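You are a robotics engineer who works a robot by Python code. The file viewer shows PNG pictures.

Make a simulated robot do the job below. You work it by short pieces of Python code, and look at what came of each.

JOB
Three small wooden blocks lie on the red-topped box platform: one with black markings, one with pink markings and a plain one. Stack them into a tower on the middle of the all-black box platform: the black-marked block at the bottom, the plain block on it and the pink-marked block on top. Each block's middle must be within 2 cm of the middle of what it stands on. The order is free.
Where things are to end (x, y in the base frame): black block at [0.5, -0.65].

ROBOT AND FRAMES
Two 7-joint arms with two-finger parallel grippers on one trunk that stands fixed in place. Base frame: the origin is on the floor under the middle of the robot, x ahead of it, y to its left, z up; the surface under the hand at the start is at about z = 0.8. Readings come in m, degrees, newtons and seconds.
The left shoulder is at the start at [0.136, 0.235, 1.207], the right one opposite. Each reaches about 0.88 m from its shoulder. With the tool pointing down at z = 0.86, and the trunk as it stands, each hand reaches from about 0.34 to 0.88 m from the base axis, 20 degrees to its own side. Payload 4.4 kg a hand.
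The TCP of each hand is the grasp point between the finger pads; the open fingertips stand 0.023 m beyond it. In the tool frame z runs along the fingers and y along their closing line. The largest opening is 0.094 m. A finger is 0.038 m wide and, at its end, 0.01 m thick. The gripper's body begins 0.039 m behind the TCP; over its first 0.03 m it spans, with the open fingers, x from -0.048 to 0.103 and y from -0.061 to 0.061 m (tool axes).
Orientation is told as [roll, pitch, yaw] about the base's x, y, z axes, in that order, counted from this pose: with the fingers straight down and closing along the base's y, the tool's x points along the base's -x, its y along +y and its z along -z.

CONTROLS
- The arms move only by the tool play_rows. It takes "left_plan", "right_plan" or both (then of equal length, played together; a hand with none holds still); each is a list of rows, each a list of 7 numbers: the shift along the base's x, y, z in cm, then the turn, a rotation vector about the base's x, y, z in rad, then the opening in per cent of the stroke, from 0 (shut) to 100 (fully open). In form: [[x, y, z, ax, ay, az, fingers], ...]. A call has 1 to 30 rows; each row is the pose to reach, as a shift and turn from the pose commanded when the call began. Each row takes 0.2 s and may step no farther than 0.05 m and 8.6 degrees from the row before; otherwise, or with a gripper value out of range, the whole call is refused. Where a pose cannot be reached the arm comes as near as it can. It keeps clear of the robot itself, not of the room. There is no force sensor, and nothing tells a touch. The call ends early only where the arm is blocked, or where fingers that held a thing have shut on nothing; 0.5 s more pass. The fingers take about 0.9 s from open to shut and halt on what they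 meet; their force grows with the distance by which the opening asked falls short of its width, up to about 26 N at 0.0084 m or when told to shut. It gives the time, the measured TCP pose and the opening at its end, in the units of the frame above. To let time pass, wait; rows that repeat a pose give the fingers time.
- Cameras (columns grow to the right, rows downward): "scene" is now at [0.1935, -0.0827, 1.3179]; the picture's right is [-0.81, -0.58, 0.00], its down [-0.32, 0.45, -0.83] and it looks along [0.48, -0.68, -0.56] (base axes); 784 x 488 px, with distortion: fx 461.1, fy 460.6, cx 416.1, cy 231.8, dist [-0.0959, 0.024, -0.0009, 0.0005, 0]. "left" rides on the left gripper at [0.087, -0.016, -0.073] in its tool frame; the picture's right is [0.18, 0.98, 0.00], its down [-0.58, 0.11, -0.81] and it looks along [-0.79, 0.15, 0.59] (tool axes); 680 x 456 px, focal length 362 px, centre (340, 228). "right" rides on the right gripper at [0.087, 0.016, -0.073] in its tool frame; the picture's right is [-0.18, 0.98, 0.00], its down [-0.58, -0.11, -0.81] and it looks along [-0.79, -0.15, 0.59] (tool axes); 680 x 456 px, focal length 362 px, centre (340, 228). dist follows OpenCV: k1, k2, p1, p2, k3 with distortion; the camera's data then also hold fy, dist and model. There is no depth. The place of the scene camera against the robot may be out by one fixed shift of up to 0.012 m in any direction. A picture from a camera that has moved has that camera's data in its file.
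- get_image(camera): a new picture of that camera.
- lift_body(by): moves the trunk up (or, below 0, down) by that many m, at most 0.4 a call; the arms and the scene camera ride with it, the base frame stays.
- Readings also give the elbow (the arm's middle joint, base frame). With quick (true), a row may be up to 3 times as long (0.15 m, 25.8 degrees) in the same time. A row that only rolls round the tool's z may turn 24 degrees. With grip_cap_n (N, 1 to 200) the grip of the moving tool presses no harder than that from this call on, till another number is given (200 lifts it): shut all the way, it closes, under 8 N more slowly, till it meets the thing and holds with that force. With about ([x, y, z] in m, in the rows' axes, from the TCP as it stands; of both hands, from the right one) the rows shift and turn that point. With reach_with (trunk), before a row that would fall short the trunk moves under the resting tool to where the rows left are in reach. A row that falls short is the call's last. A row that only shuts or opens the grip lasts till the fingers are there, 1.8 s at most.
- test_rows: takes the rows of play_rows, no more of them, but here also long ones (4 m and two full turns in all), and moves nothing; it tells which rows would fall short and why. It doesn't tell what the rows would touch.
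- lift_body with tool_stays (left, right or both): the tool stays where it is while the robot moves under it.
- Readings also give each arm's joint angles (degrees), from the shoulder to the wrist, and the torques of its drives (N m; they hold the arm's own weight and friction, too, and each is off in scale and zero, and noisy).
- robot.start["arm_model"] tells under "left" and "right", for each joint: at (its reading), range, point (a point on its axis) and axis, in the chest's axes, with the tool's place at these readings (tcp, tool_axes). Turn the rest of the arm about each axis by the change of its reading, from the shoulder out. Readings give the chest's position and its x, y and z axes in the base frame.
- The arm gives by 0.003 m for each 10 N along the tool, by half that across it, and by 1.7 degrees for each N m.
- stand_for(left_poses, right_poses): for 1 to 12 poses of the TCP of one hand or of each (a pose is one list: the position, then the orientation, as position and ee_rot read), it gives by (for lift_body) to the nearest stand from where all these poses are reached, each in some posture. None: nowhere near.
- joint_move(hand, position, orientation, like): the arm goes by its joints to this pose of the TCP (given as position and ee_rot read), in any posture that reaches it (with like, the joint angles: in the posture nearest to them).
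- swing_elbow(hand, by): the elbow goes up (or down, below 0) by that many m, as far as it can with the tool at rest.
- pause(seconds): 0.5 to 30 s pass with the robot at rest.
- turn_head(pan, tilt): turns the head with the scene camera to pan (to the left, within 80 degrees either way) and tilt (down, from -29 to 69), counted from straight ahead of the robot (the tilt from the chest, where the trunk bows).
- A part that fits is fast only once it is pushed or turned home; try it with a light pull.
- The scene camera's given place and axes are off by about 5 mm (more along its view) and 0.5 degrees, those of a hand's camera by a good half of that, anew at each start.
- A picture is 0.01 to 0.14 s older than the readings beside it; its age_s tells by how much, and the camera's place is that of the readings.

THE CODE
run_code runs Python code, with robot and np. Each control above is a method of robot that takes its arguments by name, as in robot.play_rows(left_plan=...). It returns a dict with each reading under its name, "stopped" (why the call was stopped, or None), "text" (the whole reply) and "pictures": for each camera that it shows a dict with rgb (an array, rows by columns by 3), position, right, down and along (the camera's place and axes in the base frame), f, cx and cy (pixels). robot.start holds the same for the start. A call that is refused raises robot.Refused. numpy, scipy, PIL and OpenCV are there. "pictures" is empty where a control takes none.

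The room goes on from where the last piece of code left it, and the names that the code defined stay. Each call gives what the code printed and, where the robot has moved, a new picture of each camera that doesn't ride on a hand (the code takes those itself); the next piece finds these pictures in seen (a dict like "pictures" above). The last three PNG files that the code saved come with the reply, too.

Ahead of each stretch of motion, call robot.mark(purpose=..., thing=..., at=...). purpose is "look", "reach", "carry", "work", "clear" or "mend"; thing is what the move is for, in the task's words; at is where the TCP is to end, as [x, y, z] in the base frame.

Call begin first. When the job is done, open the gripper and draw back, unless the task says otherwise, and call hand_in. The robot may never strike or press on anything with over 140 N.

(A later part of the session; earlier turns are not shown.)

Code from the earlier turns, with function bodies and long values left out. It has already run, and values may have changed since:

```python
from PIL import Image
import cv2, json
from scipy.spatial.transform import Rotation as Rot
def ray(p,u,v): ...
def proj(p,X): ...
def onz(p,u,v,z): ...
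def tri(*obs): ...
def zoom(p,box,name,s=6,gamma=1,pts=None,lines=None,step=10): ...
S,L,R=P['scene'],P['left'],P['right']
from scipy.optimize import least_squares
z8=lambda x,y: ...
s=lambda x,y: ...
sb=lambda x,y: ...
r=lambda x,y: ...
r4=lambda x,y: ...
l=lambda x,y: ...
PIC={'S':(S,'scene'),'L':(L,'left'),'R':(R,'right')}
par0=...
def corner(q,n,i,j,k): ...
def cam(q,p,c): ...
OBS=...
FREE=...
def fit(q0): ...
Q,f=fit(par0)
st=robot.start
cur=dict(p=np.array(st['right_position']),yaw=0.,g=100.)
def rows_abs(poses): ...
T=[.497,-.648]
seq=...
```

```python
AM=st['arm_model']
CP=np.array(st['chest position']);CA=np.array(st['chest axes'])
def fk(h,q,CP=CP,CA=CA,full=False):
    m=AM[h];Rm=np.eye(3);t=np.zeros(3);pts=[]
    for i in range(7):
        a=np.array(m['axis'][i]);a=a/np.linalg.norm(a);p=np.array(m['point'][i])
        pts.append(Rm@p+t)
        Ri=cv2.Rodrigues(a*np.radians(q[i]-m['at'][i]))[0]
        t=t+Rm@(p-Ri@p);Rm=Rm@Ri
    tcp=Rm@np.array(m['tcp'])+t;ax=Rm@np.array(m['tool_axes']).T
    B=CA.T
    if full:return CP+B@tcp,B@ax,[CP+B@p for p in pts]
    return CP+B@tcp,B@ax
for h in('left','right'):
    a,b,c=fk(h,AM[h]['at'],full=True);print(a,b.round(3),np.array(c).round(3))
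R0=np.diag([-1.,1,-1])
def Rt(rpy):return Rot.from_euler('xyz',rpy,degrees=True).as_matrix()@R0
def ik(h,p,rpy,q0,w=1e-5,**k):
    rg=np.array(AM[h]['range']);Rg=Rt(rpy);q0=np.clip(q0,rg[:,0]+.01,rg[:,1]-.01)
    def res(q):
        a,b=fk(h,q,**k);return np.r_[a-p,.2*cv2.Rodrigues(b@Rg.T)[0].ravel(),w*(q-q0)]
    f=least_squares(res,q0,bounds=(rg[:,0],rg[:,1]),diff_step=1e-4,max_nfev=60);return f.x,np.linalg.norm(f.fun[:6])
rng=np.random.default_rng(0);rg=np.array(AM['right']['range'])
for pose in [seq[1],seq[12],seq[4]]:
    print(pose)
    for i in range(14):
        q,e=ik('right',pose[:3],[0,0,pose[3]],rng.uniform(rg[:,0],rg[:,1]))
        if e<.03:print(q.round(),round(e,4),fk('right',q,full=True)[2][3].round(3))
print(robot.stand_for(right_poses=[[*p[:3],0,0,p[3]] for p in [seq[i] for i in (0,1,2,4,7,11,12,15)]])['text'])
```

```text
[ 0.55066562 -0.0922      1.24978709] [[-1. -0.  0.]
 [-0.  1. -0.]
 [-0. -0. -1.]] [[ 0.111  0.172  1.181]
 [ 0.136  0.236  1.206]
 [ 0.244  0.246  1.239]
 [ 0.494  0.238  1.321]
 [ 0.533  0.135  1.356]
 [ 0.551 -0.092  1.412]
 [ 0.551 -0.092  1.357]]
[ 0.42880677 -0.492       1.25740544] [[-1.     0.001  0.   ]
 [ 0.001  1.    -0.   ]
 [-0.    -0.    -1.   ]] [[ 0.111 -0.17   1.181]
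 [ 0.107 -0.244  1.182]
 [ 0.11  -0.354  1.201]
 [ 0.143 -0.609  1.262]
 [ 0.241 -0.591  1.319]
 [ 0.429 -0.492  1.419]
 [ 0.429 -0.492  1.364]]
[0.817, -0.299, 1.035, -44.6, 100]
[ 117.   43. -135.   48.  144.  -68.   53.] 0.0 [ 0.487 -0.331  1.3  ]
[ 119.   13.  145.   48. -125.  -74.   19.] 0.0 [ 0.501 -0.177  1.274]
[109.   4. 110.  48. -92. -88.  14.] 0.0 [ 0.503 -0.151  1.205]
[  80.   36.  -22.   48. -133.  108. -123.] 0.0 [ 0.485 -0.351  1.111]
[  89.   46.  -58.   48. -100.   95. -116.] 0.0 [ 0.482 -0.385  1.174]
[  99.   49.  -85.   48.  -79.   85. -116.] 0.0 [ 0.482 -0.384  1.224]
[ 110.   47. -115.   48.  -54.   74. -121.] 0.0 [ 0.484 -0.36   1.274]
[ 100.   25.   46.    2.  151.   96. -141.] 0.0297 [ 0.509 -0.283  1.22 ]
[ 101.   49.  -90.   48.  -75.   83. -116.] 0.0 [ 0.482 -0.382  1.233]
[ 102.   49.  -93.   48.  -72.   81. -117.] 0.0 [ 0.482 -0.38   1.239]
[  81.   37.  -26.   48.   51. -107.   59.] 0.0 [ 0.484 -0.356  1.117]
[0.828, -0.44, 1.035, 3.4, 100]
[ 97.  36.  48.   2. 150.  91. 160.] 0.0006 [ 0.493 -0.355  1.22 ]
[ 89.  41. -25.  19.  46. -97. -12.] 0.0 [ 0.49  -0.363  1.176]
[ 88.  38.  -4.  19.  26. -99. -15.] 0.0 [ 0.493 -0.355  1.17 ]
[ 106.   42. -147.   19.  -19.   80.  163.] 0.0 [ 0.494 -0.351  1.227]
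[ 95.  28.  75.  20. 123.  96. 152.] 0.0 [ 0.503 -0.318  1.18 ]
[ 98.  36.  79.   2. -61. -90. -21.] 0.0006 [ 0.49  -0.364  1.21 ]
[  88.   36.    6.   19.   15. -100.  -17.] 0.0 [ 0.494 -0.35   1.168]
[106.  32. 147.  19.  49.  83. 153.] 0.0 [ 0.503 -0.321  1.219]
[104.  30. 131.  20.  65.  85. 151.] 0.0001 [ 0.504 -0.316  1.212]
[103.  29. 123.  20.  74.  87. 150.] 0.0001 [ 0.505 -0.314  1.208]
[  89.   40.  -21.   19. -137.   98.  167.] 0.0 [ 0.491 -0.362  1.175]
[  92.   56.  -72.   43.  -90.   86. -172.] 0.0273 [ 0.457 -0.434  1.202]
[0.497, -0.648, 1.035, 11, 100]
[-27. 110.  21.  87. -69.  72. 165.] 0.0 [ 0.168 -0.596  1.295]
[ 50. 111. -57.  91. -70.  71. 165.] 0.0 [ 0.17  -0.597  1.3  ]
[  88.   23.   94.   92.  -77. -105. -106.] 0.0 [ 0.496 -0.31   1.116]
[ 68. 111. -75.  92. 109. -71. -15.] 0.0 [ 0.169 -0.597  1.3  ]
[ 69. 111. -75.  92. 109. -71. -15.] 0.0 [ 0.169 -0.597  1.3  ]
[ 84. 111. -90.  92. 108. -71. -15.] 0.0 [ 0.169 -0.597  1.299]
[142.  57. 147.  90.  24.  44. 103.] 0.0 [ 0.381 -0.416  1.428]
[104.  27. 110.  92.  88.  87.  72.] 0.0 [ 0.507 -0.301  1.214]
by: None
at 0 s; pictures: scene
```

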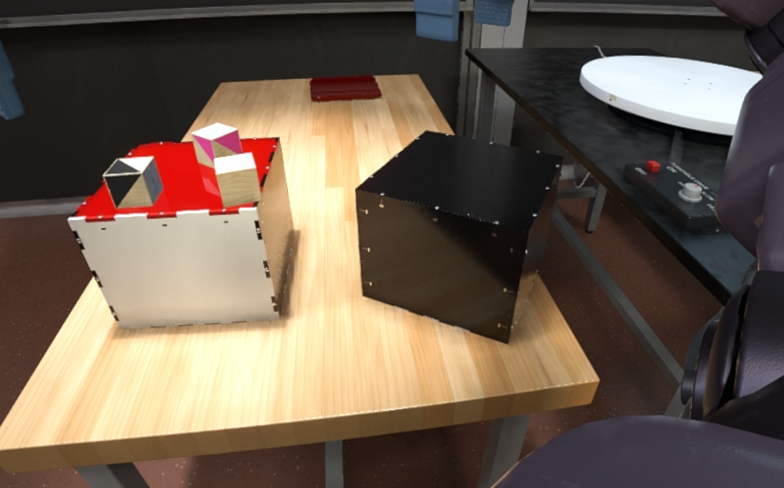

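```python
for i in (0,1,2,4,7,11,12,15):
    p=seq[i];print(p,robot.stand_for(right_poses=[[*p[:3],0,0,p[3]]])['text'])
for pit in(-8,-15):
  for z in(1.035,1.11):print(pit,z,robot.stand_for(right_poses=[[.828,-.44,z,0,pit,3.4]])['text'],Rt([0,pit,3.4])[:,2].round(2),ik('right',[.828,-.44,z],[0,pit,3.4],np.array([89,46,-58,48,80,-95,0]))[0].round())
q0=np.array(AM['right']['at'])
for like in ([89,46,-58,48,80,-95,64],[81,37,-26,48,51,-107,59],[99,49,-85,48,101,-85,64]):
    q1,e=ik('right',[.806,-.288,1.12],[0,0,-44.6],np.array(like,float));print(q1.round(1),e)
    for t in np.linspace(0,1,9):
        a,b,c=fk('right',q0+(q1-q0)*t,full=True);print('  ',a.round(3),b[:,2].round(2),c[3].round(2))
```

```text
[0.806, -0.288, 1.105, -44.6, 100] by: -0.1
[0.817, -0.299, 1.035, -44.6, 100] by: -0.1
[0.817, -0.299, 1.12, -44.6, 100] by: -0.1
[0.497, -0.648, 1.035, 11, 100] by: 0.0
[0.7056, -0.389, 1.035, -30, 100] by: -0.1
[0.828, -0.44, 1.11, 3.4, 100] by: None
[0.828, -0.44, 1.035, 3.4, 100] by: -0.1
[0.497, -0.648, 1.24, 11, 100] by: 0.0
-8 1.035 by: -0.1 [ 0.14  0.01 -0.99] [ 86.  53. -55.  39.  79. -86.  -0.]
-8 1.11 by: -0.1 [ 0.14  0.01 -0.99] [ 91.  53. -48.  37.  73. -94.  -2.]
-15 1.035 by: -0.1 [ 0.26  0.02 -0.97] [ 82.  57. -52.  49.  78. -80.   4.]
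-15 1.11 by: -0.1 [ 0.26  0.02 -0.97] [ 87.  58. -48.  47.  75. -88.   3.]
[  94.2   48.   -54.1   51.4   79.8 -103.1   66.8] 3.0659240887434234e-07
   [ 0.429 -0.492  1.257] [ 0. -0. -1.] [ 0.14 -0.61  1.26]
   [ 0.455 -0.536  1.227] [ 0.05  0.13 -0.99] [ 0.15 -0.62  1.22]
   [ 0.494 -0.56   1.185] [ 0.07  0.25 -0.96] [ 0.18 -0.61  1.17]
   [ 0.544 -0.559  1.138] [ 0.07  0.34 -0.94] [ 0.22 -0.6   1.14]
   [ 0.604 -0.53   1.098] [ 0.03  0.39 -0.92] [ 0.28 -0.58  1.11]
   [ 0.665 -0.479  1.072] [-0.01  0.39 -0.92] [ 0.34 -0.54  1.11]
   [ 0.721 -0.415  1.065] [-0.05  0.32 -0.95] [ 0.4  -0.5   1.13]
   [ 0.769 -0.348  1.081] [-0.06  0.19 -0.98] [ 0.45 -0.45  1.16]
   [ 0.806 -0.288  1.12 ] [ 0.  0. -1.] [ 0.48 -0.39  1.21]
[  86.4   38.9  -24.9   51.    52.8 -114.7   61.4] 2.795656213415425e-07
   [ 0.429 -0.492  1.257] [ 0. -0. -1.] [ 0.14 -0.61  1.26]
   [ 0.45  -0.549  1.236] [ 0.09  0.1  -0.99] [ 0.15 -0.62  1.21]
   [ 0.482 -0.587  1.198] [ 0.14  0.18 -0.97] [ 0.17 -0.61  1.16]
   [ 0.528 -0.598  1.151] [ 0.15  0.26 -0.95] [ 0.22 -0.6   1.12]
   [ 0.588 -0.579  1.107] [ 0.13  0.31 -0.94] [ 0.27 -0.58  1.09]
   [ 0.654 -0.531  1.078] [ 0.08  0.32 -0.94] [ 0.33 -0.54  1.08]
   [ 0.717 -0.46   1.069] [ 0.02  0.28 -0.96] [ 0.4  -0.49  1.08]
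   [ 0.769 -0.376  1.083] [-0.01  0.17 -0.99] [ 0.45 -0.42  1.11]
   [ 0.806 -0.288  1.12 ] [ 0.  0. -1.] [ 0.49 -0.36  1.15]
[105.5  52.  -83.6  51.7 102.4 -91.4  66.6] 2.7350544370066407e-07
   [ 0.429 -0.492  1.257] [ 0. -0. -1.] [ 0.14 -0.61  1.26]
   [ 0.46  -0.526  1.217] [ 0.02  0.18 -0.98] [ 0.16 -0.62  1.22]
   [ 0.504 -0.537  1.167] [ 0.01  0.33 -0.95] [ 0.19 -0.61  1.18]
   [ 0.558 -0.52   1.118] [-0.01  0.43 -0.9 ] [ 0.23 -0.6   1.15]
   [ 0.617 -0.48   1.077] [-0.06  0.48 -0.88] [ 0.29 -0.58  1.13]
   [ 0.674 -0.424  1.053] [-0.11  0.46 -0.88] [ 0.35 -0.54  1.14]
   [ 0.723 -0.366  1.049] [-0.14  0.37 -0.92] [ 0.41 -0.5   1.16]
   [ 0.767 -0.318  1.069] [-0.11  0.21 -0.97] [ 0.45 -0.44  1.21]
   [ 0.806 -0.288  1.12 ] [ 0.  0. -1.] [ 0.47 -0.39  1.27]
at 0 s; pictures: scene
```

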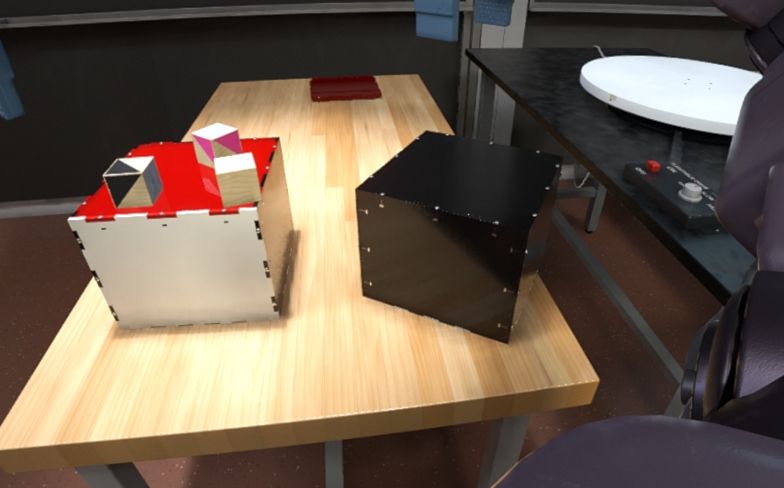

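```python
def tr(poses):
    try:return robot.test_rows(right_plan=rows_abs(poses))['text']
    except robot.Refused as e:return 'REFUSED '+str(e)
A=[.806,-.288,1.11,-44.6,100]
print(1,tr([A]))
print(2,tr([[.7056,-.389,1.035,-30,100]]))
for via in ([.5,-.35,1.2,-10,100],[.55,-.3,1.16,-20,100],[.48,-.45,1.14,-5,100],[.6,-.5,1.2,-10,100],[.65,-.4,1.25,-20,100],[.47,-.33,1.15,-10,100]):
    print(via,tr([via,A]))
print(3,tr([[.806,-.31,1.11,45.4,100]]))
```

```text
1 right hand would fall short: row 1 (row 1: joint 1, 2 at its end (1 is at the shoulder); short by 0.133 m and 13.0 degrees; another posture of the arm reaches the last pose; with reach_with the robot looks for a place from which the rows are in reach)
2 right hand would fall short: row 1 (row 1: joint 1, 2 at its end (1 is at the shoulder); short by 0.016 m and 1.0 degrees; another posture of the arm reaches the last pose; with reach_with the robot looks for a place from which the rows are in reach)
[0.5, -0.35, 1.2, -10, 100] right hand would fall short: row 2 (row 2: joint 1, 2 at its end (1 is at the shoulder); short by 0.133 m and 14.0 degrees; another posture of the arm reaches the last pose; with reach_with the robot looks for a place from which the rows are in reach)
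[0.55, -0.3, 1.16, -20, 100] right hand would fall short: row 2 (row 2: joint 1, 2 at its end (1 is at the shoulder); short by 0.138 m and 13.0 degrees; another posture of the arm reaches the last pose; with reach_with the robot looks for a place from which the rows are in reach)
[0.48, -0.45, 1.14, -5, 100] right hand would fall short: row 2 (row 2: joint 1, 2 at its end (1 is at the shoulder); short by 0.126 m and 14.0 degrees; another posture of the arm reaches the last pose; with reach_with the robot looks for a place from which the rows are in reach)
[0.6, -0.5, 1.2, -10, 100] right hand would fall short: row 2 (row 2: joint 1, 2 at its end (1 is at the shoulder); short by 0.145 m and 16.0 degrees; another posture of the arm reaches the last pose; with reach_with the robot looks for a place from which the rows are in reach)
[0.65, -0.4, 1.25, -20, 100] right hand would fall short: row 2 (row 2: joint 1, 2 at its end (1 is at the shoulder); short by 0.165 m and 17.0 degrees; another posture of the arm reaches the last pose; with reach_with the robot looks for a place from which the rows are in reach)
[0.47, -0.33, 1.15, -10, 100] right hand would fall short: row 2 (row 2: joint 1, 2 at its end (1 is at the shoulder); short by 0.132 m and 13.0 degrees; another posture of the arm reaches the last pose; with reach_with the robot looks for a place from which the rows are in reach)
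3 right hand would fall short: row 1 (row 1: joint 1, 2 at its end (1 is at the shoulder); short by 0.124 m and 13.0 degrees; another posture of the arm reaches the last pose; with reach_with the robot looks for a place from which the rows are in reach)
at 0 s; pictures: scene
```

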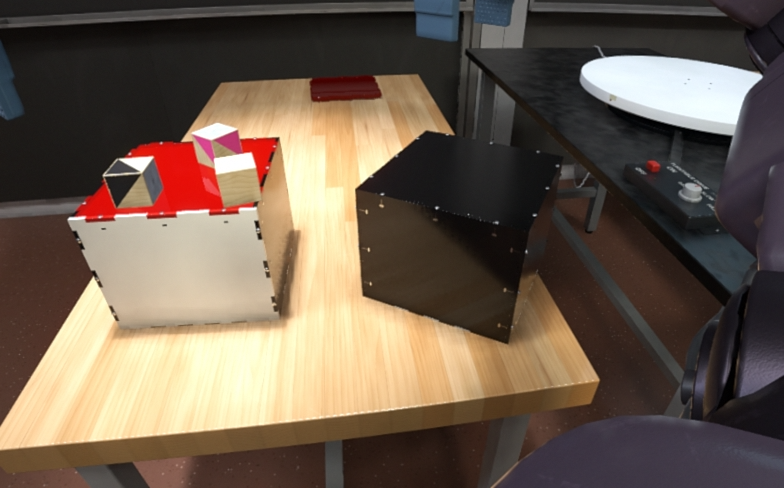

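```python
HB=np.array([[x,y,z] for x in(-.019,.019) for y in(-.061,.061) for z in(.023,)]+[[x,y,-.039] for x in(-.048,.103) for y in(-.061,.061)])
A=[.785,-.331,1.175]
for like in ([94,48,-54,51,80,-103,-20],[100,52,-68,51,90,-100,-20],[105,52,-83,52,102,-91,-20]):
    q1,e=ik('right',A,[0,0,45.4],np.array(like,float));print(q1.round(1),e)
    for t in np.linspace(0,1,9):
        a,b,c=fk('right',q0+(q1-q0)*t,full=True);print('  ',a.round(3),b[:,2].round(2),c[3].round(2),'lowest',(a+HB@b.T)[:,2].min().round(3))
```

```text
[  97.    54.7  -54.8   54.5   83.4 -107.1  -24.8] 2.4064491167177277e-07
   [ 0.429 -0.492  1.257] [ 0. -0. -1.] [ 0.14 -0.61  1.26] lowest 1.234
   [ 0.454 -0.532  1.233] [ 0.04  0.12 -0.99] [ 0.15 -0.62  1.22] lowest 1.202
   [ 0.49  -0.554  1.198] [ 0.06  0.23 -0.97] [ 0.18 -0.61  1.18] lowest 1.16
   [ 0.538 -0.554  1.161] [ 0.06  0.31 -0.95] [ 0.22 -0.6   1.15] lowest 1.119
   [ 0.593 -0.532  1.13 ] [ 0.03  0.35 -0.93] [ 0.27 -0.58  1.14] lowest 1.085
   [ 0.651 -0.49   1.112] [-0.01  0.35 -0.94] [ 0.33 -0.56  1.14] lowest 1.068
   [ 0.704 -0.437  1.112] [-0.05  0.29 -0.96] [ 0.39 -0.52  1.15] lowest 1.071
   [ 0.75  -0.382  1.132] [-0.05  0.17 -0.98] [ 0.43 -0.47  1.19] lowest 1.099
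   [ 0.785 -0.331  1.175] [-0.  0. -1.] [ 0.46 -0.42  1.24] lowest 1.152
[ 101.4   56.8  -66.    54.7   91.7 -102.5  -24.6] 1.759046939439054e-07
   [ 0.429 -0.492  1.257] [ 0. -0. -1.] [ 0.14 -0.61  1.26] lowest 1.234
   [ 0.456 -0.528  1.229] [ 0.03  0.13 -0.99] [ 0.15 -0.61  1.22] lowest 1.198
   [ 0.495 -0.545  1.192] [ 0.04  0.25 -0.97] [ 0.18 -0.61  1.19] lowest 1.154
   [ 0.544 -0.541  1.154] [ 0.03  0.34 -0.94] [ 0.23 -0.6   1.16] lowest 1.111
   [ 0.599 -0.514  1.123] [-0.01  0.38 -0.92] [ 0.28 -0.58  1.14] lowest 1.078
   [ 0.655 -0.471  1.106] [-0.05  0.37 -0.93] [ 0.33 -0.55  1.15] lowest 1.061
   [ 0.707 -0.421  1.107] [-0.07  0.3  -0.95] [ 0.39 -0.52  1.17] lowest 1.066
   [ 0.75  -0.371  1.129] [-0.06  0.18 -0.98] [ 0.43 -0.47  1.21] lowest 1.095
   [ 0.785 -0.331  1.175] [-0.  0. -1.] [ 0.46 -0.42  1.26] lowest 1.152
[108.2  58.4 -82.1  54.8 102.7 -96.3 -25.4] 1.8019489315364618e-07
   [ 0.429 -0.492  1.257] [ 0. -0. -1.] [ 0.14 -0.61  1.26] lowest 1.234
   [ 0.459 -0.523  1.224] [ 0.01  0.16 -0.99] [ 0.16 -0.61  1.22] lowest 1.191
   [ 0.5   -0.534  1.183] [ 0.01  0.29 -0.96] [ 0.19 -0.61  1.19] lowest 1.143
   [ 0.551 -0.522  1.143] [-0.01  0.38 -0.92] [ 0.23 -0.6   1.16] lowest 1.097
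   [ 0.607 -0.489  1.111] [-0.05  0.43 -0.9 ] [ 0.29 -0.58  1.15] lowest 1.063
   [ 0.661 -0.443  1.095] [-0.1   0.41 -0.91] [ 0.34 -0.55  1.16] lowest 1.047
   [ 0.709 -0.395  1.097] [-0.12  0.33 -0.94] [ 0.39 -0.51  1.19] lowest 1.053
   [ 0.751 -0.356  1.122] [-0.09  0.19 -0.98] [ 0.43 -0.47  1.23] lowest 1.086
   [ 0.785 -0.331  1.175] [-0.  0. -1.] [ 0.45 -0.42  1.29] lowest 1.152
at 0 s; pictures: none, as the robot has not moved
```

```python
for A,yw in (([.70,-.39,1.21],32),([.65,-.40,1.22],28),([.75,-.36,1.21],40)):
  for like in ([80,60,-45,70,85,-108,-10],[95,65,-68,70,100,-100,-10]):
    q1,e=ik('right',A,[0,0,yw],np.array(like,float))
    tt=[fk('right',q0+(q1-q0)*t,full=True) for t in np.linspace(0,1,21)]
    k=np.argmin([x[0][2] for x in tt])
    print(A,q1.round(1),'min tcp',tt[k][0].round(3),'lowest',min((a+HB@b.T)[:,2].min() for a,b,c in tt).round(3),'elbow min',min(c[3][2] for a,b,c in tt).round(3),tt[-1][2][3].round(3))
```

```text
[0.7, -0.39, 1.21] [  89.    69.4  -45.1   75.1   88.3 -113.3   -5.8] min tcp [ 0.614 -0.479  1.171] lowest 1.136 elbow min 1.171 [ 0.401 -0.502  1.236]
[0.7, -0.39, 1.21] [  98.5   73.8  -63.    75.5   97.5 -105.3   -6.2] min tcp [ 0.607 -0.469  1.167] lowest 1.13 elbow min 1.19 [ 0.387 -0.506  1.277]
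[0.65, -0.4, 1.22] [  86.7   77.6  -44.7   86.    95.1 -112.5    2.6] min tcp [ 0.567 -0.478  1.193] lowest 1.16 elbow min 1.195 [ 0.36  -0.535  1.247]
[0.65, -0.4, 1.22] [  97.2   81.7  -61.9   86.4  101.6 -105.2    1.6] min tcp [ 0.576 -0.46   1.19 ] lowest 1.157 elbow min 1.212 [ 0.346 -0.537  1.285]
[0.75, -0.36, 1.21] [  93.3   59.4  -44.8   62.3   80.7 -114.4  -18. ] min tcp [ 0.633 -0.498  1.149] lowest 1.11 elbow min 1.146 [ 0.444 -0.45   1.234]
[0.75, -0.36, 1.21] [ 101.7   64.   -64.1   62.6   93.8 -105.9  -17.5] min tcp [ 0.642 -0.469  1.143] lowest 1.102 elbow min 1.165 [ 0.431 -0.458  1.275]
at 0 s; pictures: none, as the robot has not moved
```

```python
robot.mark(purpose='reach',thing='black-marked block',at=[.817,-.299,1.036])
o=robot.joint_move(hand='right',position=[.70,-.39,1.21],orientation=[0,0,32],like=[98.5,73.8,-63,75.5,97.5,-105.3,-6.2])
print(o['text'])
cur=dict(p=np.array([.70,-.39,1.21]),yaw=32.,g=100.)
seq=[[.803,-.313,1.11,45.4,100],[.817,-.299,1.035,45.4,100],[.817,-.299,1.12,45.4,100],[*T,1.1,11,100],[*T,1.035,11,100],[*T,1.12,11,100],
[.7056,-.389,1.11,-30,100],[.7056,-.389,1.035,-30,100],[*T,1.13,11,100],[*T,1.085,11,100],[*T,1.17,11,100],[.81,-.44,1.11,3.4,100],[.828,-.44,1.035,3.4,100],[*T,1.18,11,100],[*T,1.135,11,100],[*T,1.24,11,100]]
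print(tr(seq))
def snap(c='right'):return robot.get_image(camera=c)['pictures'][c]
R1=snap();Image.fromarray(R1['rgb']).save('a.png')
```

```text
time_s: 5.5
left_position: [0.55, -0.0938, 1.2498]
left_ee_rot: [0.0, 0.0, 0.0]
left_grip_width: 0.0939
left_joint angles: [117.7, 30.5, -62.8, 86.8, -73.7, 103.8, -94.5]
left_joint torques: [24.65, 7.58, 8.79, 0.06, -0.22, 0.17, 0.19]
left_elbow: [0.4936, 0.2377, 1.3211]
right_position: [0.7001, -0.3902, 1.2104]
right_ee_rot: [0.0, -0.1, 32.0]
right_grip_width: 0.0939
right_joint angles: [97.1, 73.4, -60.8, 75.5, 96.6, -105.9, -6.1]
right_joint torques: [23.65, 8.92, 11.02, 0.31, -0.03, -0.23, 0.05]
right_elbow: [0.3896, -0.5059, 1.2717]
trunk travel left (down, up): [-0.194, 0.194]
chest position: [0.0911, 0.0009, 1.1857]
chest axes: [[0.9727, 0.0, -0.2321], [0.0, 1.0, 0.0], [0.2321, 0.0, 0.9727]]
head pan, tilt: [-54.4, 33.8]
every row is in reach
at 6 s; pictures: scene, a.png
```

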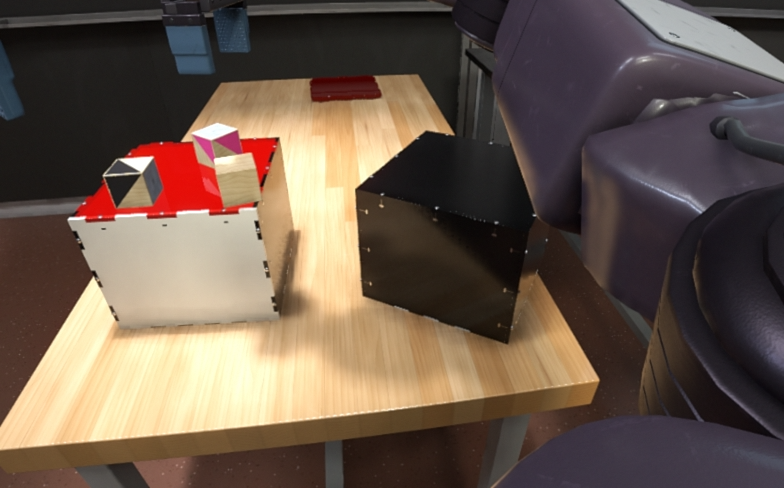

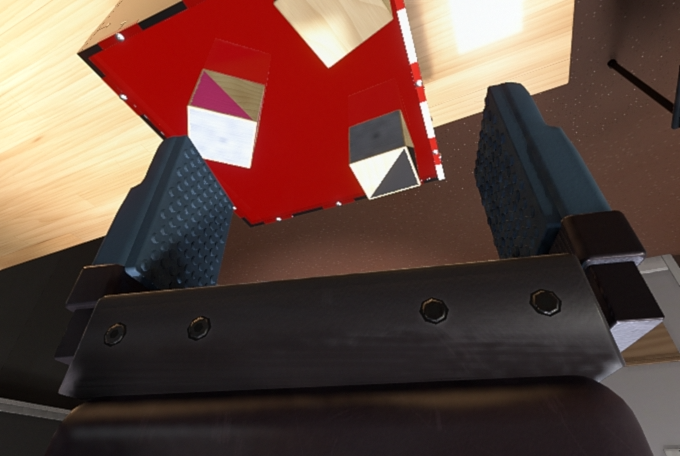

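```python
import itertools
def edges(q,n,p):
    cs=list(itertools.product((-1,1),(-1,1),(0,1)));E=[]
    for a,b in itertools.combinations(cs,2):
        if sum(x!=y for x,y in zip(a,b))==1:E.append(proj(p,[corner(q,n,*a),corner(q,n,*b)]))
    return E
def cpts(q,ns,p):return proj(p,[corner(q,n,*a) for n in ns for a in itertools.product((-1,1),(-1,1),(0,1))])
c=cam(Q,R1,'right')
zoom(R1,(265,0,455,210),'a.png',6,pts=cpts(Q,['K','W','P','red'],c))
zoom(R1,(70,20,290,235),'b.png',6,pts=cpts(Q,['K','W','P','red'],c))
```

```text
at 6 s; pictures: a.png, b.png
```

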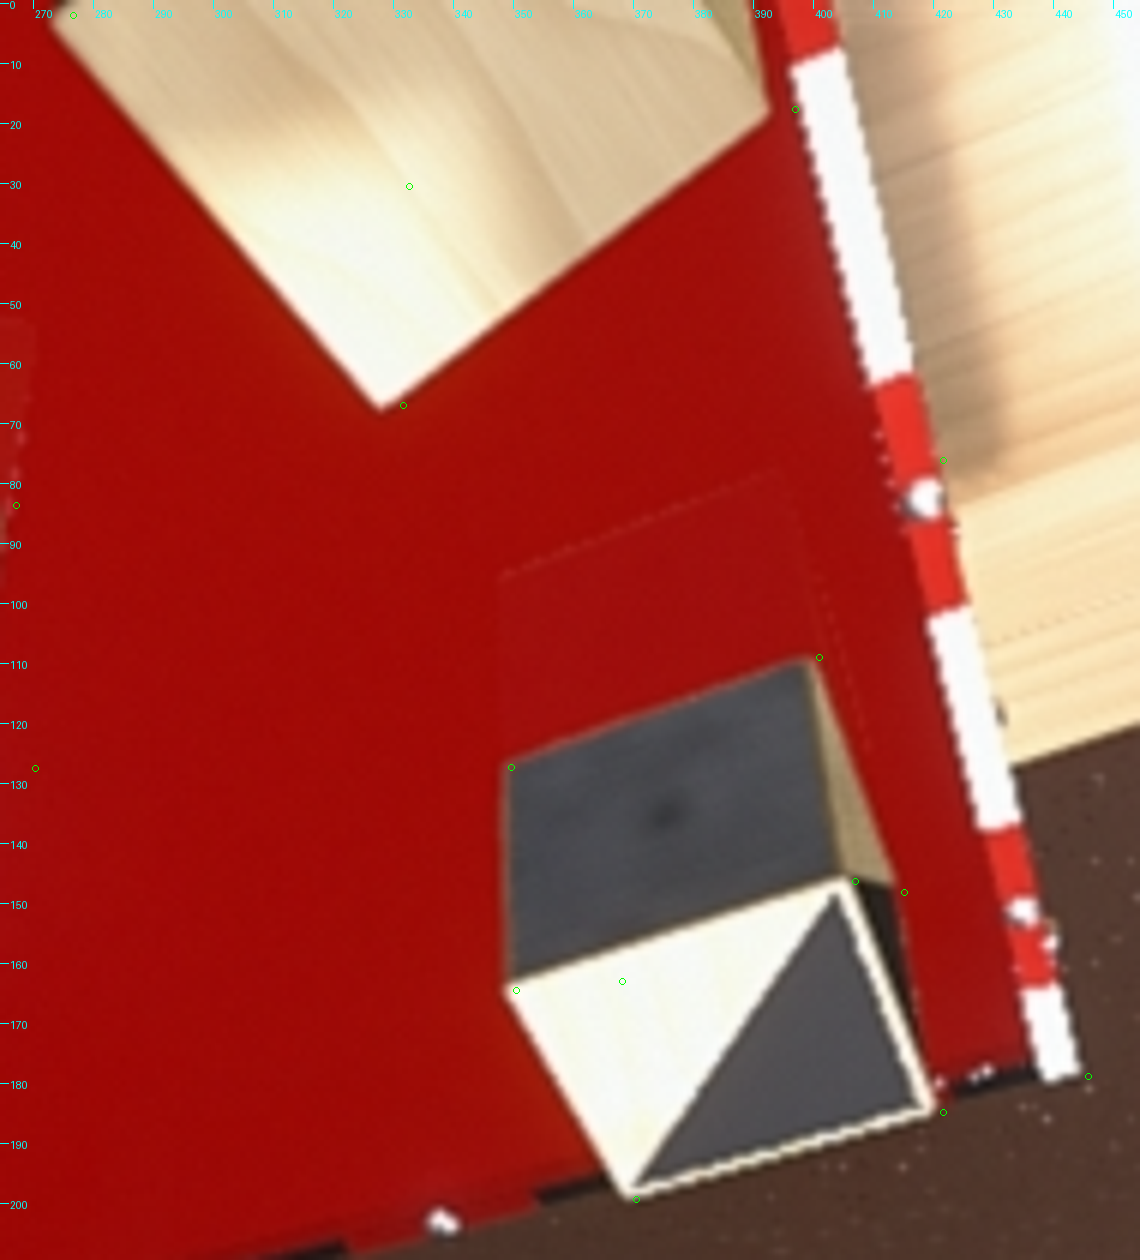

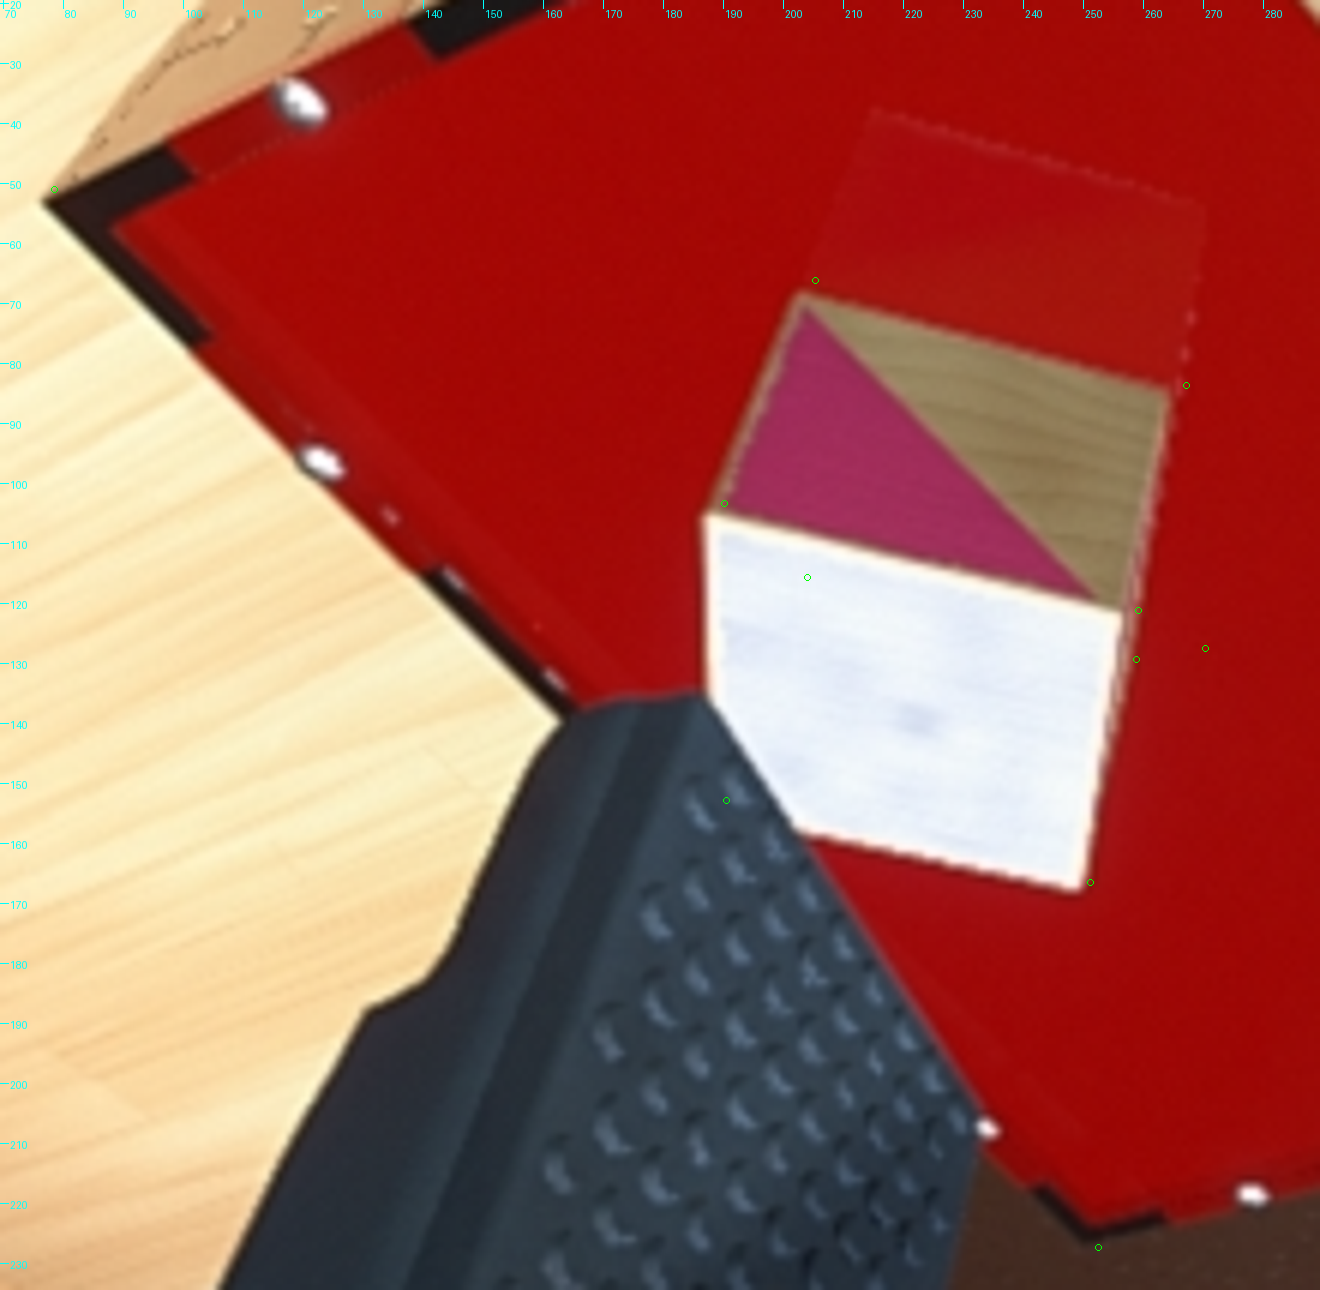

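```python
PIC['R1']=(R1,'right')
a1=lambda x,y:('R1',265+x/6-.5,y/6-.5)
b1=lambda x,y:('R1',70+x/6-.5,20+y/6-.5)
OBS+=[(('K',-1,-1,0),[a1(812,655)]),(('K',1,-1,0),[a1(502,764)]),(('K',-1,-1,1),[a1(846,877)]),(('K',1,-1,1),[a1(504,989)]),(('K',-1,1,1),[a1(936,1111)]),(('K',1,1,1),[a1(626,1199)]),(('K',-1,1,0),[a1(897,888)]),
(('W',1,1,1),[a1(380,411)]),(('W',-1,1,1),[a1(771,113)]),(('W',1,-1,1),[a1(44,22)]),
(('red',-1,1,1),[a1(1081,1074)]),(('red',1,-1,1),[b1(40,201)]),(('red',1,1,1),[b1(1086,1246)]),
(('P',-1,-1,0),[b1(797,291)]),(('P',-1,1,0),[b1(1170,390)]),(('P',-1,-1,1),[b1(703,514)]),(('P',-1,1,1),[b1(1123,613)]),(('P',1,1,1),[b1(1081,891)])]
Q,f=fit(Q)
from scipy.interpolate import BSpline
def path(ctrl,n,ease=True):
    """ctrl: control points [x,y,z,yaw,g] after the present pose; smooth B-spline, eased in time"""
    C=np.array([[*cur['p'],cur['yaw'],cur['g']]]+[list(c) for c in ctrl],float);k=min(2,len(C)-1)
    t=np.r_[[0]*k,np.linspace(0,1,len(C)-k+1),[1]*k];X=BSpline(t,C,k)(np.linspace(0,1,600))
    ds=np.maximum(np.linalg.norm(np.diff(X[:,:3],axis=0),axis=1),abs(np.diff(X[:,3]))*.05/8.6);sd=np.r_[0,np.cumsum(ds)]
    i=np.arange(n);v=np.minimum(1,np.minimum((i+1)/3.,(n-i-.5)/4.5)) if ease else np.ones(n)
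    ss=np.cumsum(v)/v.sum()*sd[-1]
    Y=np.stack([np.interp(ss,sd,X[:,j]) for j in range(5)],1);Y[:,4]=Y[:,4].clip(0,100);return Y
def play(Y,**k):
    o=robot.play_rows(right_plan=rows_abs(Y),**k)
    print(o['stopped'],*[ (n,o[n]) for n in('time_s','right_position','right_ee_rot','right_grip_width','right_joint angles','right_joint torques','right_elbow','chest position')],sep='\n')
    if o['stopped'] is None: cur.update(p=np.array(Y[-1][:3],float),yaw=float(Y[-1][3]),g=float(Y[-1][4]))
    else: print(o['text'])
    return o
K=np.array([Q['K_x'],Q['K_y']]);Ky=np.degrees(Q['K_a'])+90;ZR=Q['zt']+Q['hr']
Y=path([[*K,1.135,Ky,100],[*K,1.075,Ky,100],[*K,ZR+.032,Ky,100]],11);print(Y.round(3))
```

```text
zt 0.8005 0.0032 | hr 0.2023 0.0012 | hb 0.2021 0.0014 | red_x 0.8388 0.0024 | red_y -0.3867 0.002 | red_a -47.15 0.18 | red_w 0.2488 0.0015 | red_d 0.2499 0.0014 | blk_x 0.4952 0.002 | blk_y -0.6468 0.0033 | blk_a 10.99 0.26 | blk_w 0.2491 0.0015 | blk_d 0.2493 0.0028 | K_x 0.8198 0.0022 | K_y -0.3 0.0016 | K_a -44.74 0.37 | K_s 0.0504 0.0003 | W_x 0.7089 0.0018 | W_y -0.3909 0.0018 | W_a -30.49 0.29 | W_s 0.0505 0.0003 | P_x 0.8317 0.0024 | P_y -0.4419 0.0022 | P_a 3.86 0.39 | P_s 0.0504 0.0004 | scene0 0.0011 0.0019 | scene1 0.0006 0.0022 | scene2 -0.0024 0.0014 | scene3 -0.29 0.13 | scene4 0.36 0.16 | scene5 -0.76 0.12 | left0 -0.0016 0.0015 | left1 0.0003 0.0016 | left2 0.0036 0.0016 | left3 -0.07 0.14 | left4 0.19 0.17 | left5 0.23 0.17 | right0 0.0008 0.0019 | right1 0.0014 0.0016 | right2 -0.0003 0.0015 | right3 0.15 0.1 | right4 -0.28 0.14 | right5 -0.02 0.13 | 
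rms 0.5512037615260512 1.9090996824086954
[[  0.708  -0.384   1.205  32.87  100.   ]
 [  0.723  -0.372   1.195  34.601 100.   ]
 [  0.747  -0.355   1.179  37.173 100.   ]
 [  0.77   -0.338   1.163  39.699 100.   ]
 [  0.792  -0.321   1.145  42.144 100.   ]
 [  0.812  -0.306   1.123  44.378 100.   ]
 [  0.82   -0.3     1.093  45.262 100.   ]
 [  0.82   -0.3     1.068  45.262 100.   ]
 [  0.82   -0.3     1.049  45.262 100.   ]
 [  0.82   -0.3     1.038  45.262 100.   ]
 [  0.82   -0.3     1.035  45.262 100.   ]]
at 6 s; pictures: none, as the robot has not moved
```

```python
robot.mark(purpose='reach',thing='black-marked block',at=Y[-1][:3].tolist())
o=play(Y)
R2=snap();c=cam(Q,R2,'right')
zoom(R2,(0,0,680,456),'a.png',2,pts=cpts(Q,['K'],c),step=50)
```

```text
None
('time_s', 8.1)
('right_position', [0.8207, -0.2996, 1.0345])
('right_ee_rot', [0.0, 0.0, 45.3])
('right_grip_width', 0.0939)
('right_joint angles', [92.9, 47.0, -67.6, 46.7, 87.6, -90.9, -26.3])
('right_joint torques', [30.9, 9.69, 8.94, 0.68, -0.08, -0.16, 0.01])
('right_elbow', [0.4817, -0.3835, 1.1925])
('chest position', [0.0912, 0.0009, 1.1854])
at 8 s; pictures: scene, a.png
```

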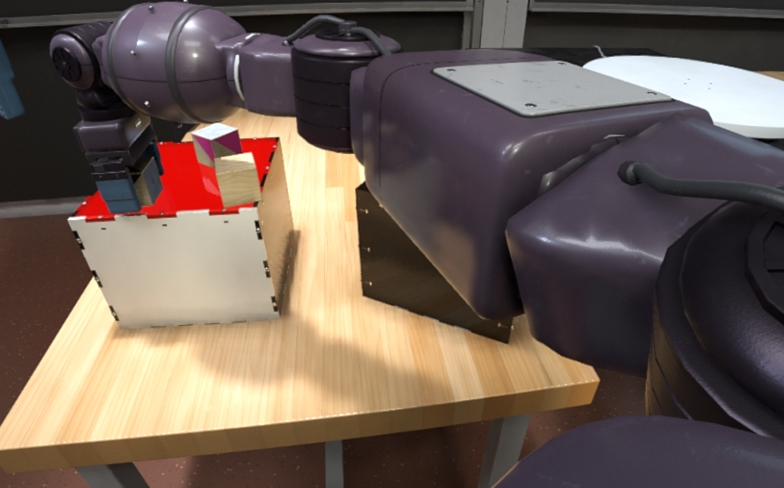

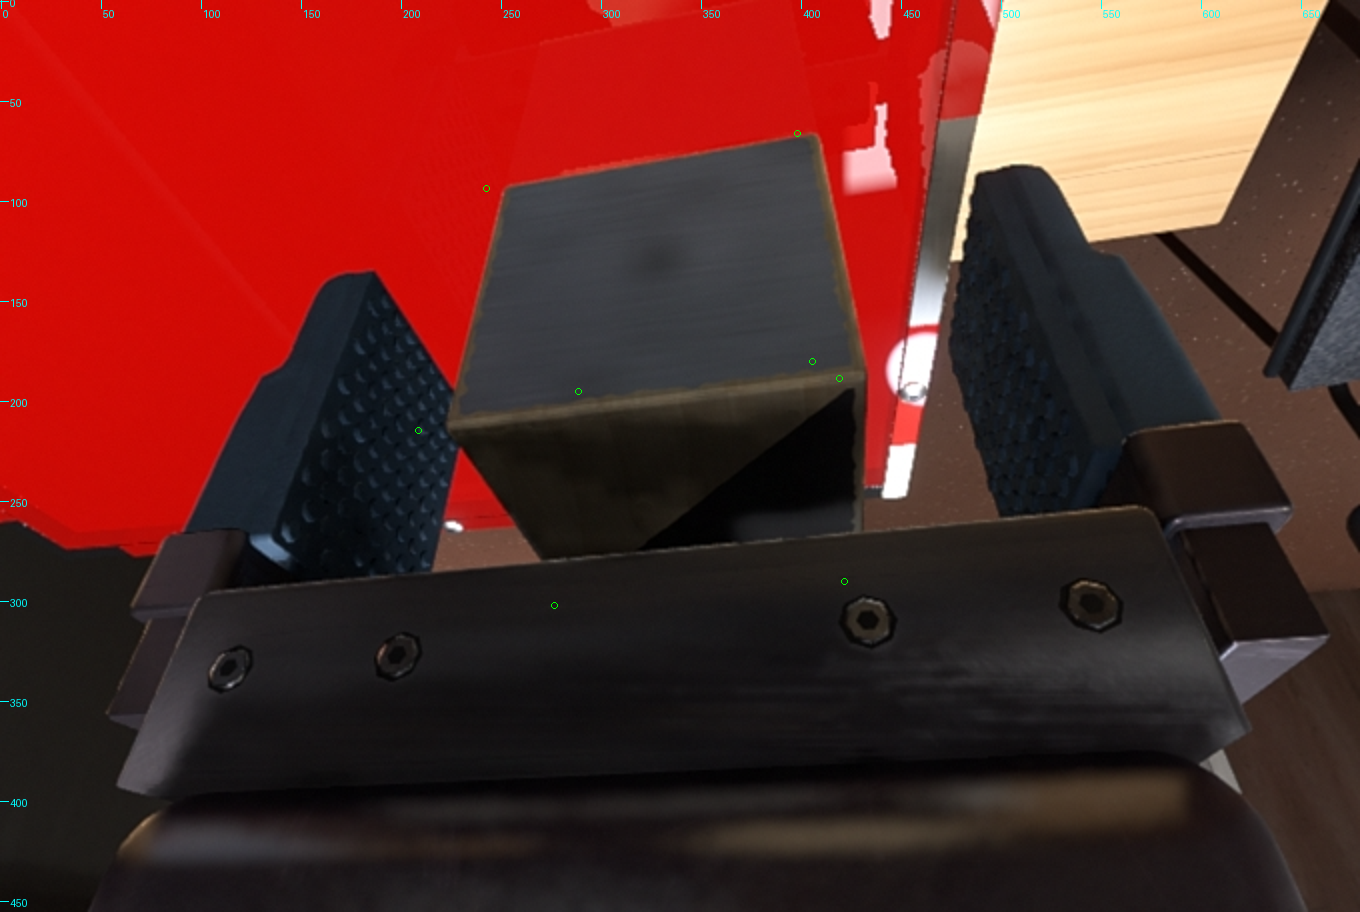

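```python
o=play([[*cur['p'],cur['yaw'],0]])
R3=snap();G1=o
PIC['R2']=(R2,'right');a2=lambda x,y:('R2',x/2-.5,y/2-.5)
OBS+=[(('K',-1,-1,0),[a2(818,130)]),(('K',1,-1,0),[a2(504,187)]),(('K',-1,-1,1),[a2(866,374)]),(('K',1,-1,1),[a2(445,425)]),(('red',-1,1,1),[a2(907,497)])]
Q,f=fit(Q)
zoom(R3,(0,0,680,456),'a.png',2,pts=cpts(Q,['K'],cam(Q,R3,'right')),step=50)
```

```text
None
('time_s', 9.7)
('right_position', [0.8209, -0.2995, 1.0343])
('right_ee_rot', [0.0, 0.0, 45.3])
('right_grip_width', 0.0506)
('right_joint angles', [92.8, 47.0, -67.6, 46.7, 87.6, -90.9, -26.2])
('right_joint torques', [30.99, 10.54, 8.79, 1.08, -0.02, -0.25, 0.02])
('right_elbow', [0.4817, -0.3835, 1.1925])
('chest position', [0.0913, 0.0009, 1.1854])
zt 0.8013 0.0023 | hr 0.2016 0.0008 | hb 0.2015 0.0011 | red_x 0.8383 0.0017 | red_y -0.3847 0.0016 | red_a -47.14 0.18 | red_w 0.2477 0.0009 | red_d 0.2488 0.0009 | blk_x 0.4963 0.002 | blk_y -0.645 0.0024 | blk_a 11.08 0.26 | blk_w 0.2483 0.001 | blk_d 0.2481 0.0025 | K_x 0.8198 0.0015 | K_y -0.2987 0.0015 | K_a -45.03 0.28 | K_s 0.0499 0.0002 | W_x 0.7099 0.0014 | W_y -0.3903 0.0015 | W_a -30.57 0.31 | W_s 0.0503 0.0002 | P_x 0.8319 0.0018 | P_y -0.4408 0.0017 | P_a 3.86 0.39 | P_s 0.0502 0.0002 | scene0 0.0006 0.0018 | scene1 -0.0001 0.0022 | scene2 -0.0013 0.0014 | scene3 -0.35 0.13 | scene4 0.27 0.17 | scene5 -0.82 0.12 | left0 -0.0014 0.0015 | left1 0.0011 0.0017 | left2 0.0044 0.0017 | left3 0.01 0.14 | left4 0.23 0.17 | left5 0.2 0.18 | right0 -0.0021 0.0015 | right1 0.0024 0.0017 | right2 0.0013 0.0016 | right3 0.3 0.07 | right4 0.24 0.12 | right5 0.27 0.12 | 
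rms 0.8017369923502097 3.0149511965674947
at 10 s; pictures: scene, a.png
```

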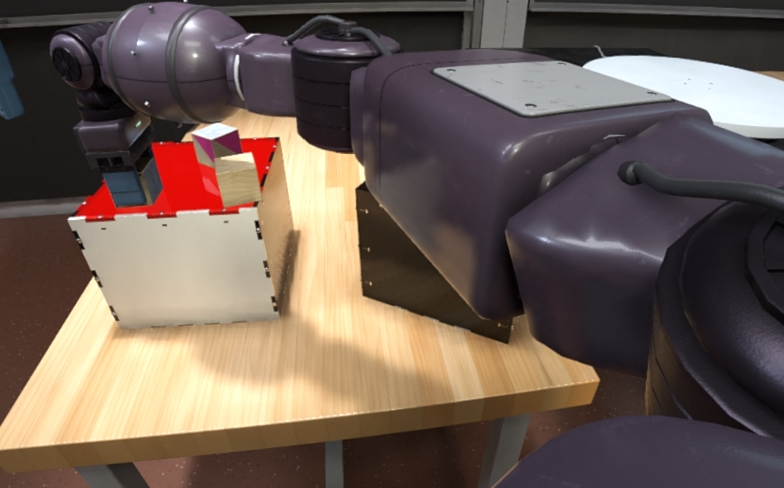

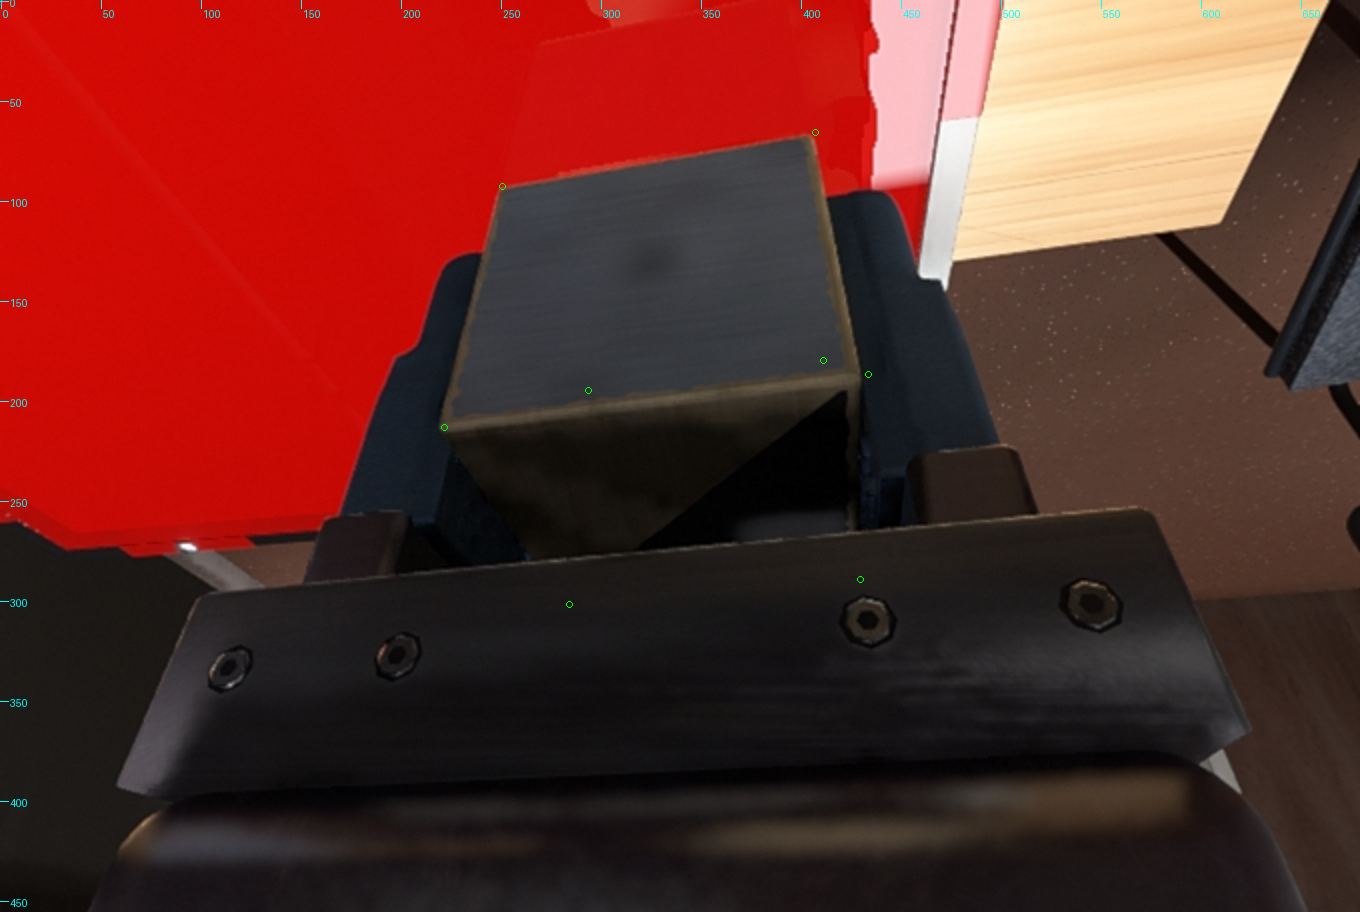

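```python
T=np.array([.497,-.647]);TY=11.;Z1=1.0342
Y=path([[*(cur['p'][:2]-[.003,.003]),1.135,cur['yaw'],0],[.66,-.47,1.135,28,0],[*T,1.125,TY,0],[*T,1.06,TY,0],[*T,Z1+.002,TY,0]],20)
Y=np.vstack([Y,[*T,Z1,TY,0]]);print(Y.round(3));print(tr(Y))
robot.mark(purpose='carry',thing='black-marked block',at=Y[-1][:3].tolist())
o=play(Y)
R4=snap();zoom(R4,(0,0,680,456),'a.png',2,.7,pts=cpts(Q,['blk'],cam(Q,R4,'right')),step=50)
```

```text
[[ 0.819 -0.301  1.047 45.23   0.   ]
 [ 0.816 -0.304  1.07  44.934  0.   ]
 [ 0.804 -0.317  1.101 43.744  0.   ]
 [ 0.784 -0.337  1.122 41.66   0.   ]
 [ 0.761 -0.362  1.133 39.112  0.   ]
 [ 0.737 -0.388  1.135 36.429  0.   ]
 [ 0.712 -0.415  1.135 33.745  0.   ]
 [ 0.688 -0.441  1.134 31.088  0.   ]
 [ 0.663 -0.467  1.134 28.458  0.   ]
 [ 0.639 -0.493  1.133 25.853  0.   ]
 [ 0.614 -0.52   1.132 23.275  0.   ]
 [ 0.59  -0.546  1.131 20.721  0.   ]
 [ 0.566 -0.572  1.129 18.19   0.   ]
 [ 0.542 -0.598  1.126 15.671  0.   ]
 [ 0.518 -0.624  1.118 13.193  0.   ]
 [ 0.498 -0.646  1.1   11.114  0.   ]
 [ 0.497 -0.647  1.072 11.     0.   ]
 [ 0.497 -0.647  1.052 11.     0.   ]
 [ 0.497 -0.647  1.04  11.     0.   ]
 [ 0.497 -0.647  1.036 11.     0.   ]
 [ 0.497 -0.647  1.034 11.     0.   ]]
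every row is in reach
None
('time_s', 14.2)
('right_position', [0.4974, -0.6477, 1.0342])
('right_ee_rot', [0.0, -0.1, 11.2])
('right_grip_width', 0.0506)
('right_joint angles', [62.6, 110.6, -69.2, 91.9, 109.4, -70.7, -14.6])
('right_joint torques', [9.61, 17.57, 10.51, -2.52, -0.07, -0.13, 0.01])
('right_elbow', [0.1703, -0.6019, 1.3021])
('chest position', [0.0906, 0.001, 1.1861])
at 14 s; pictures: scene, a.png
```

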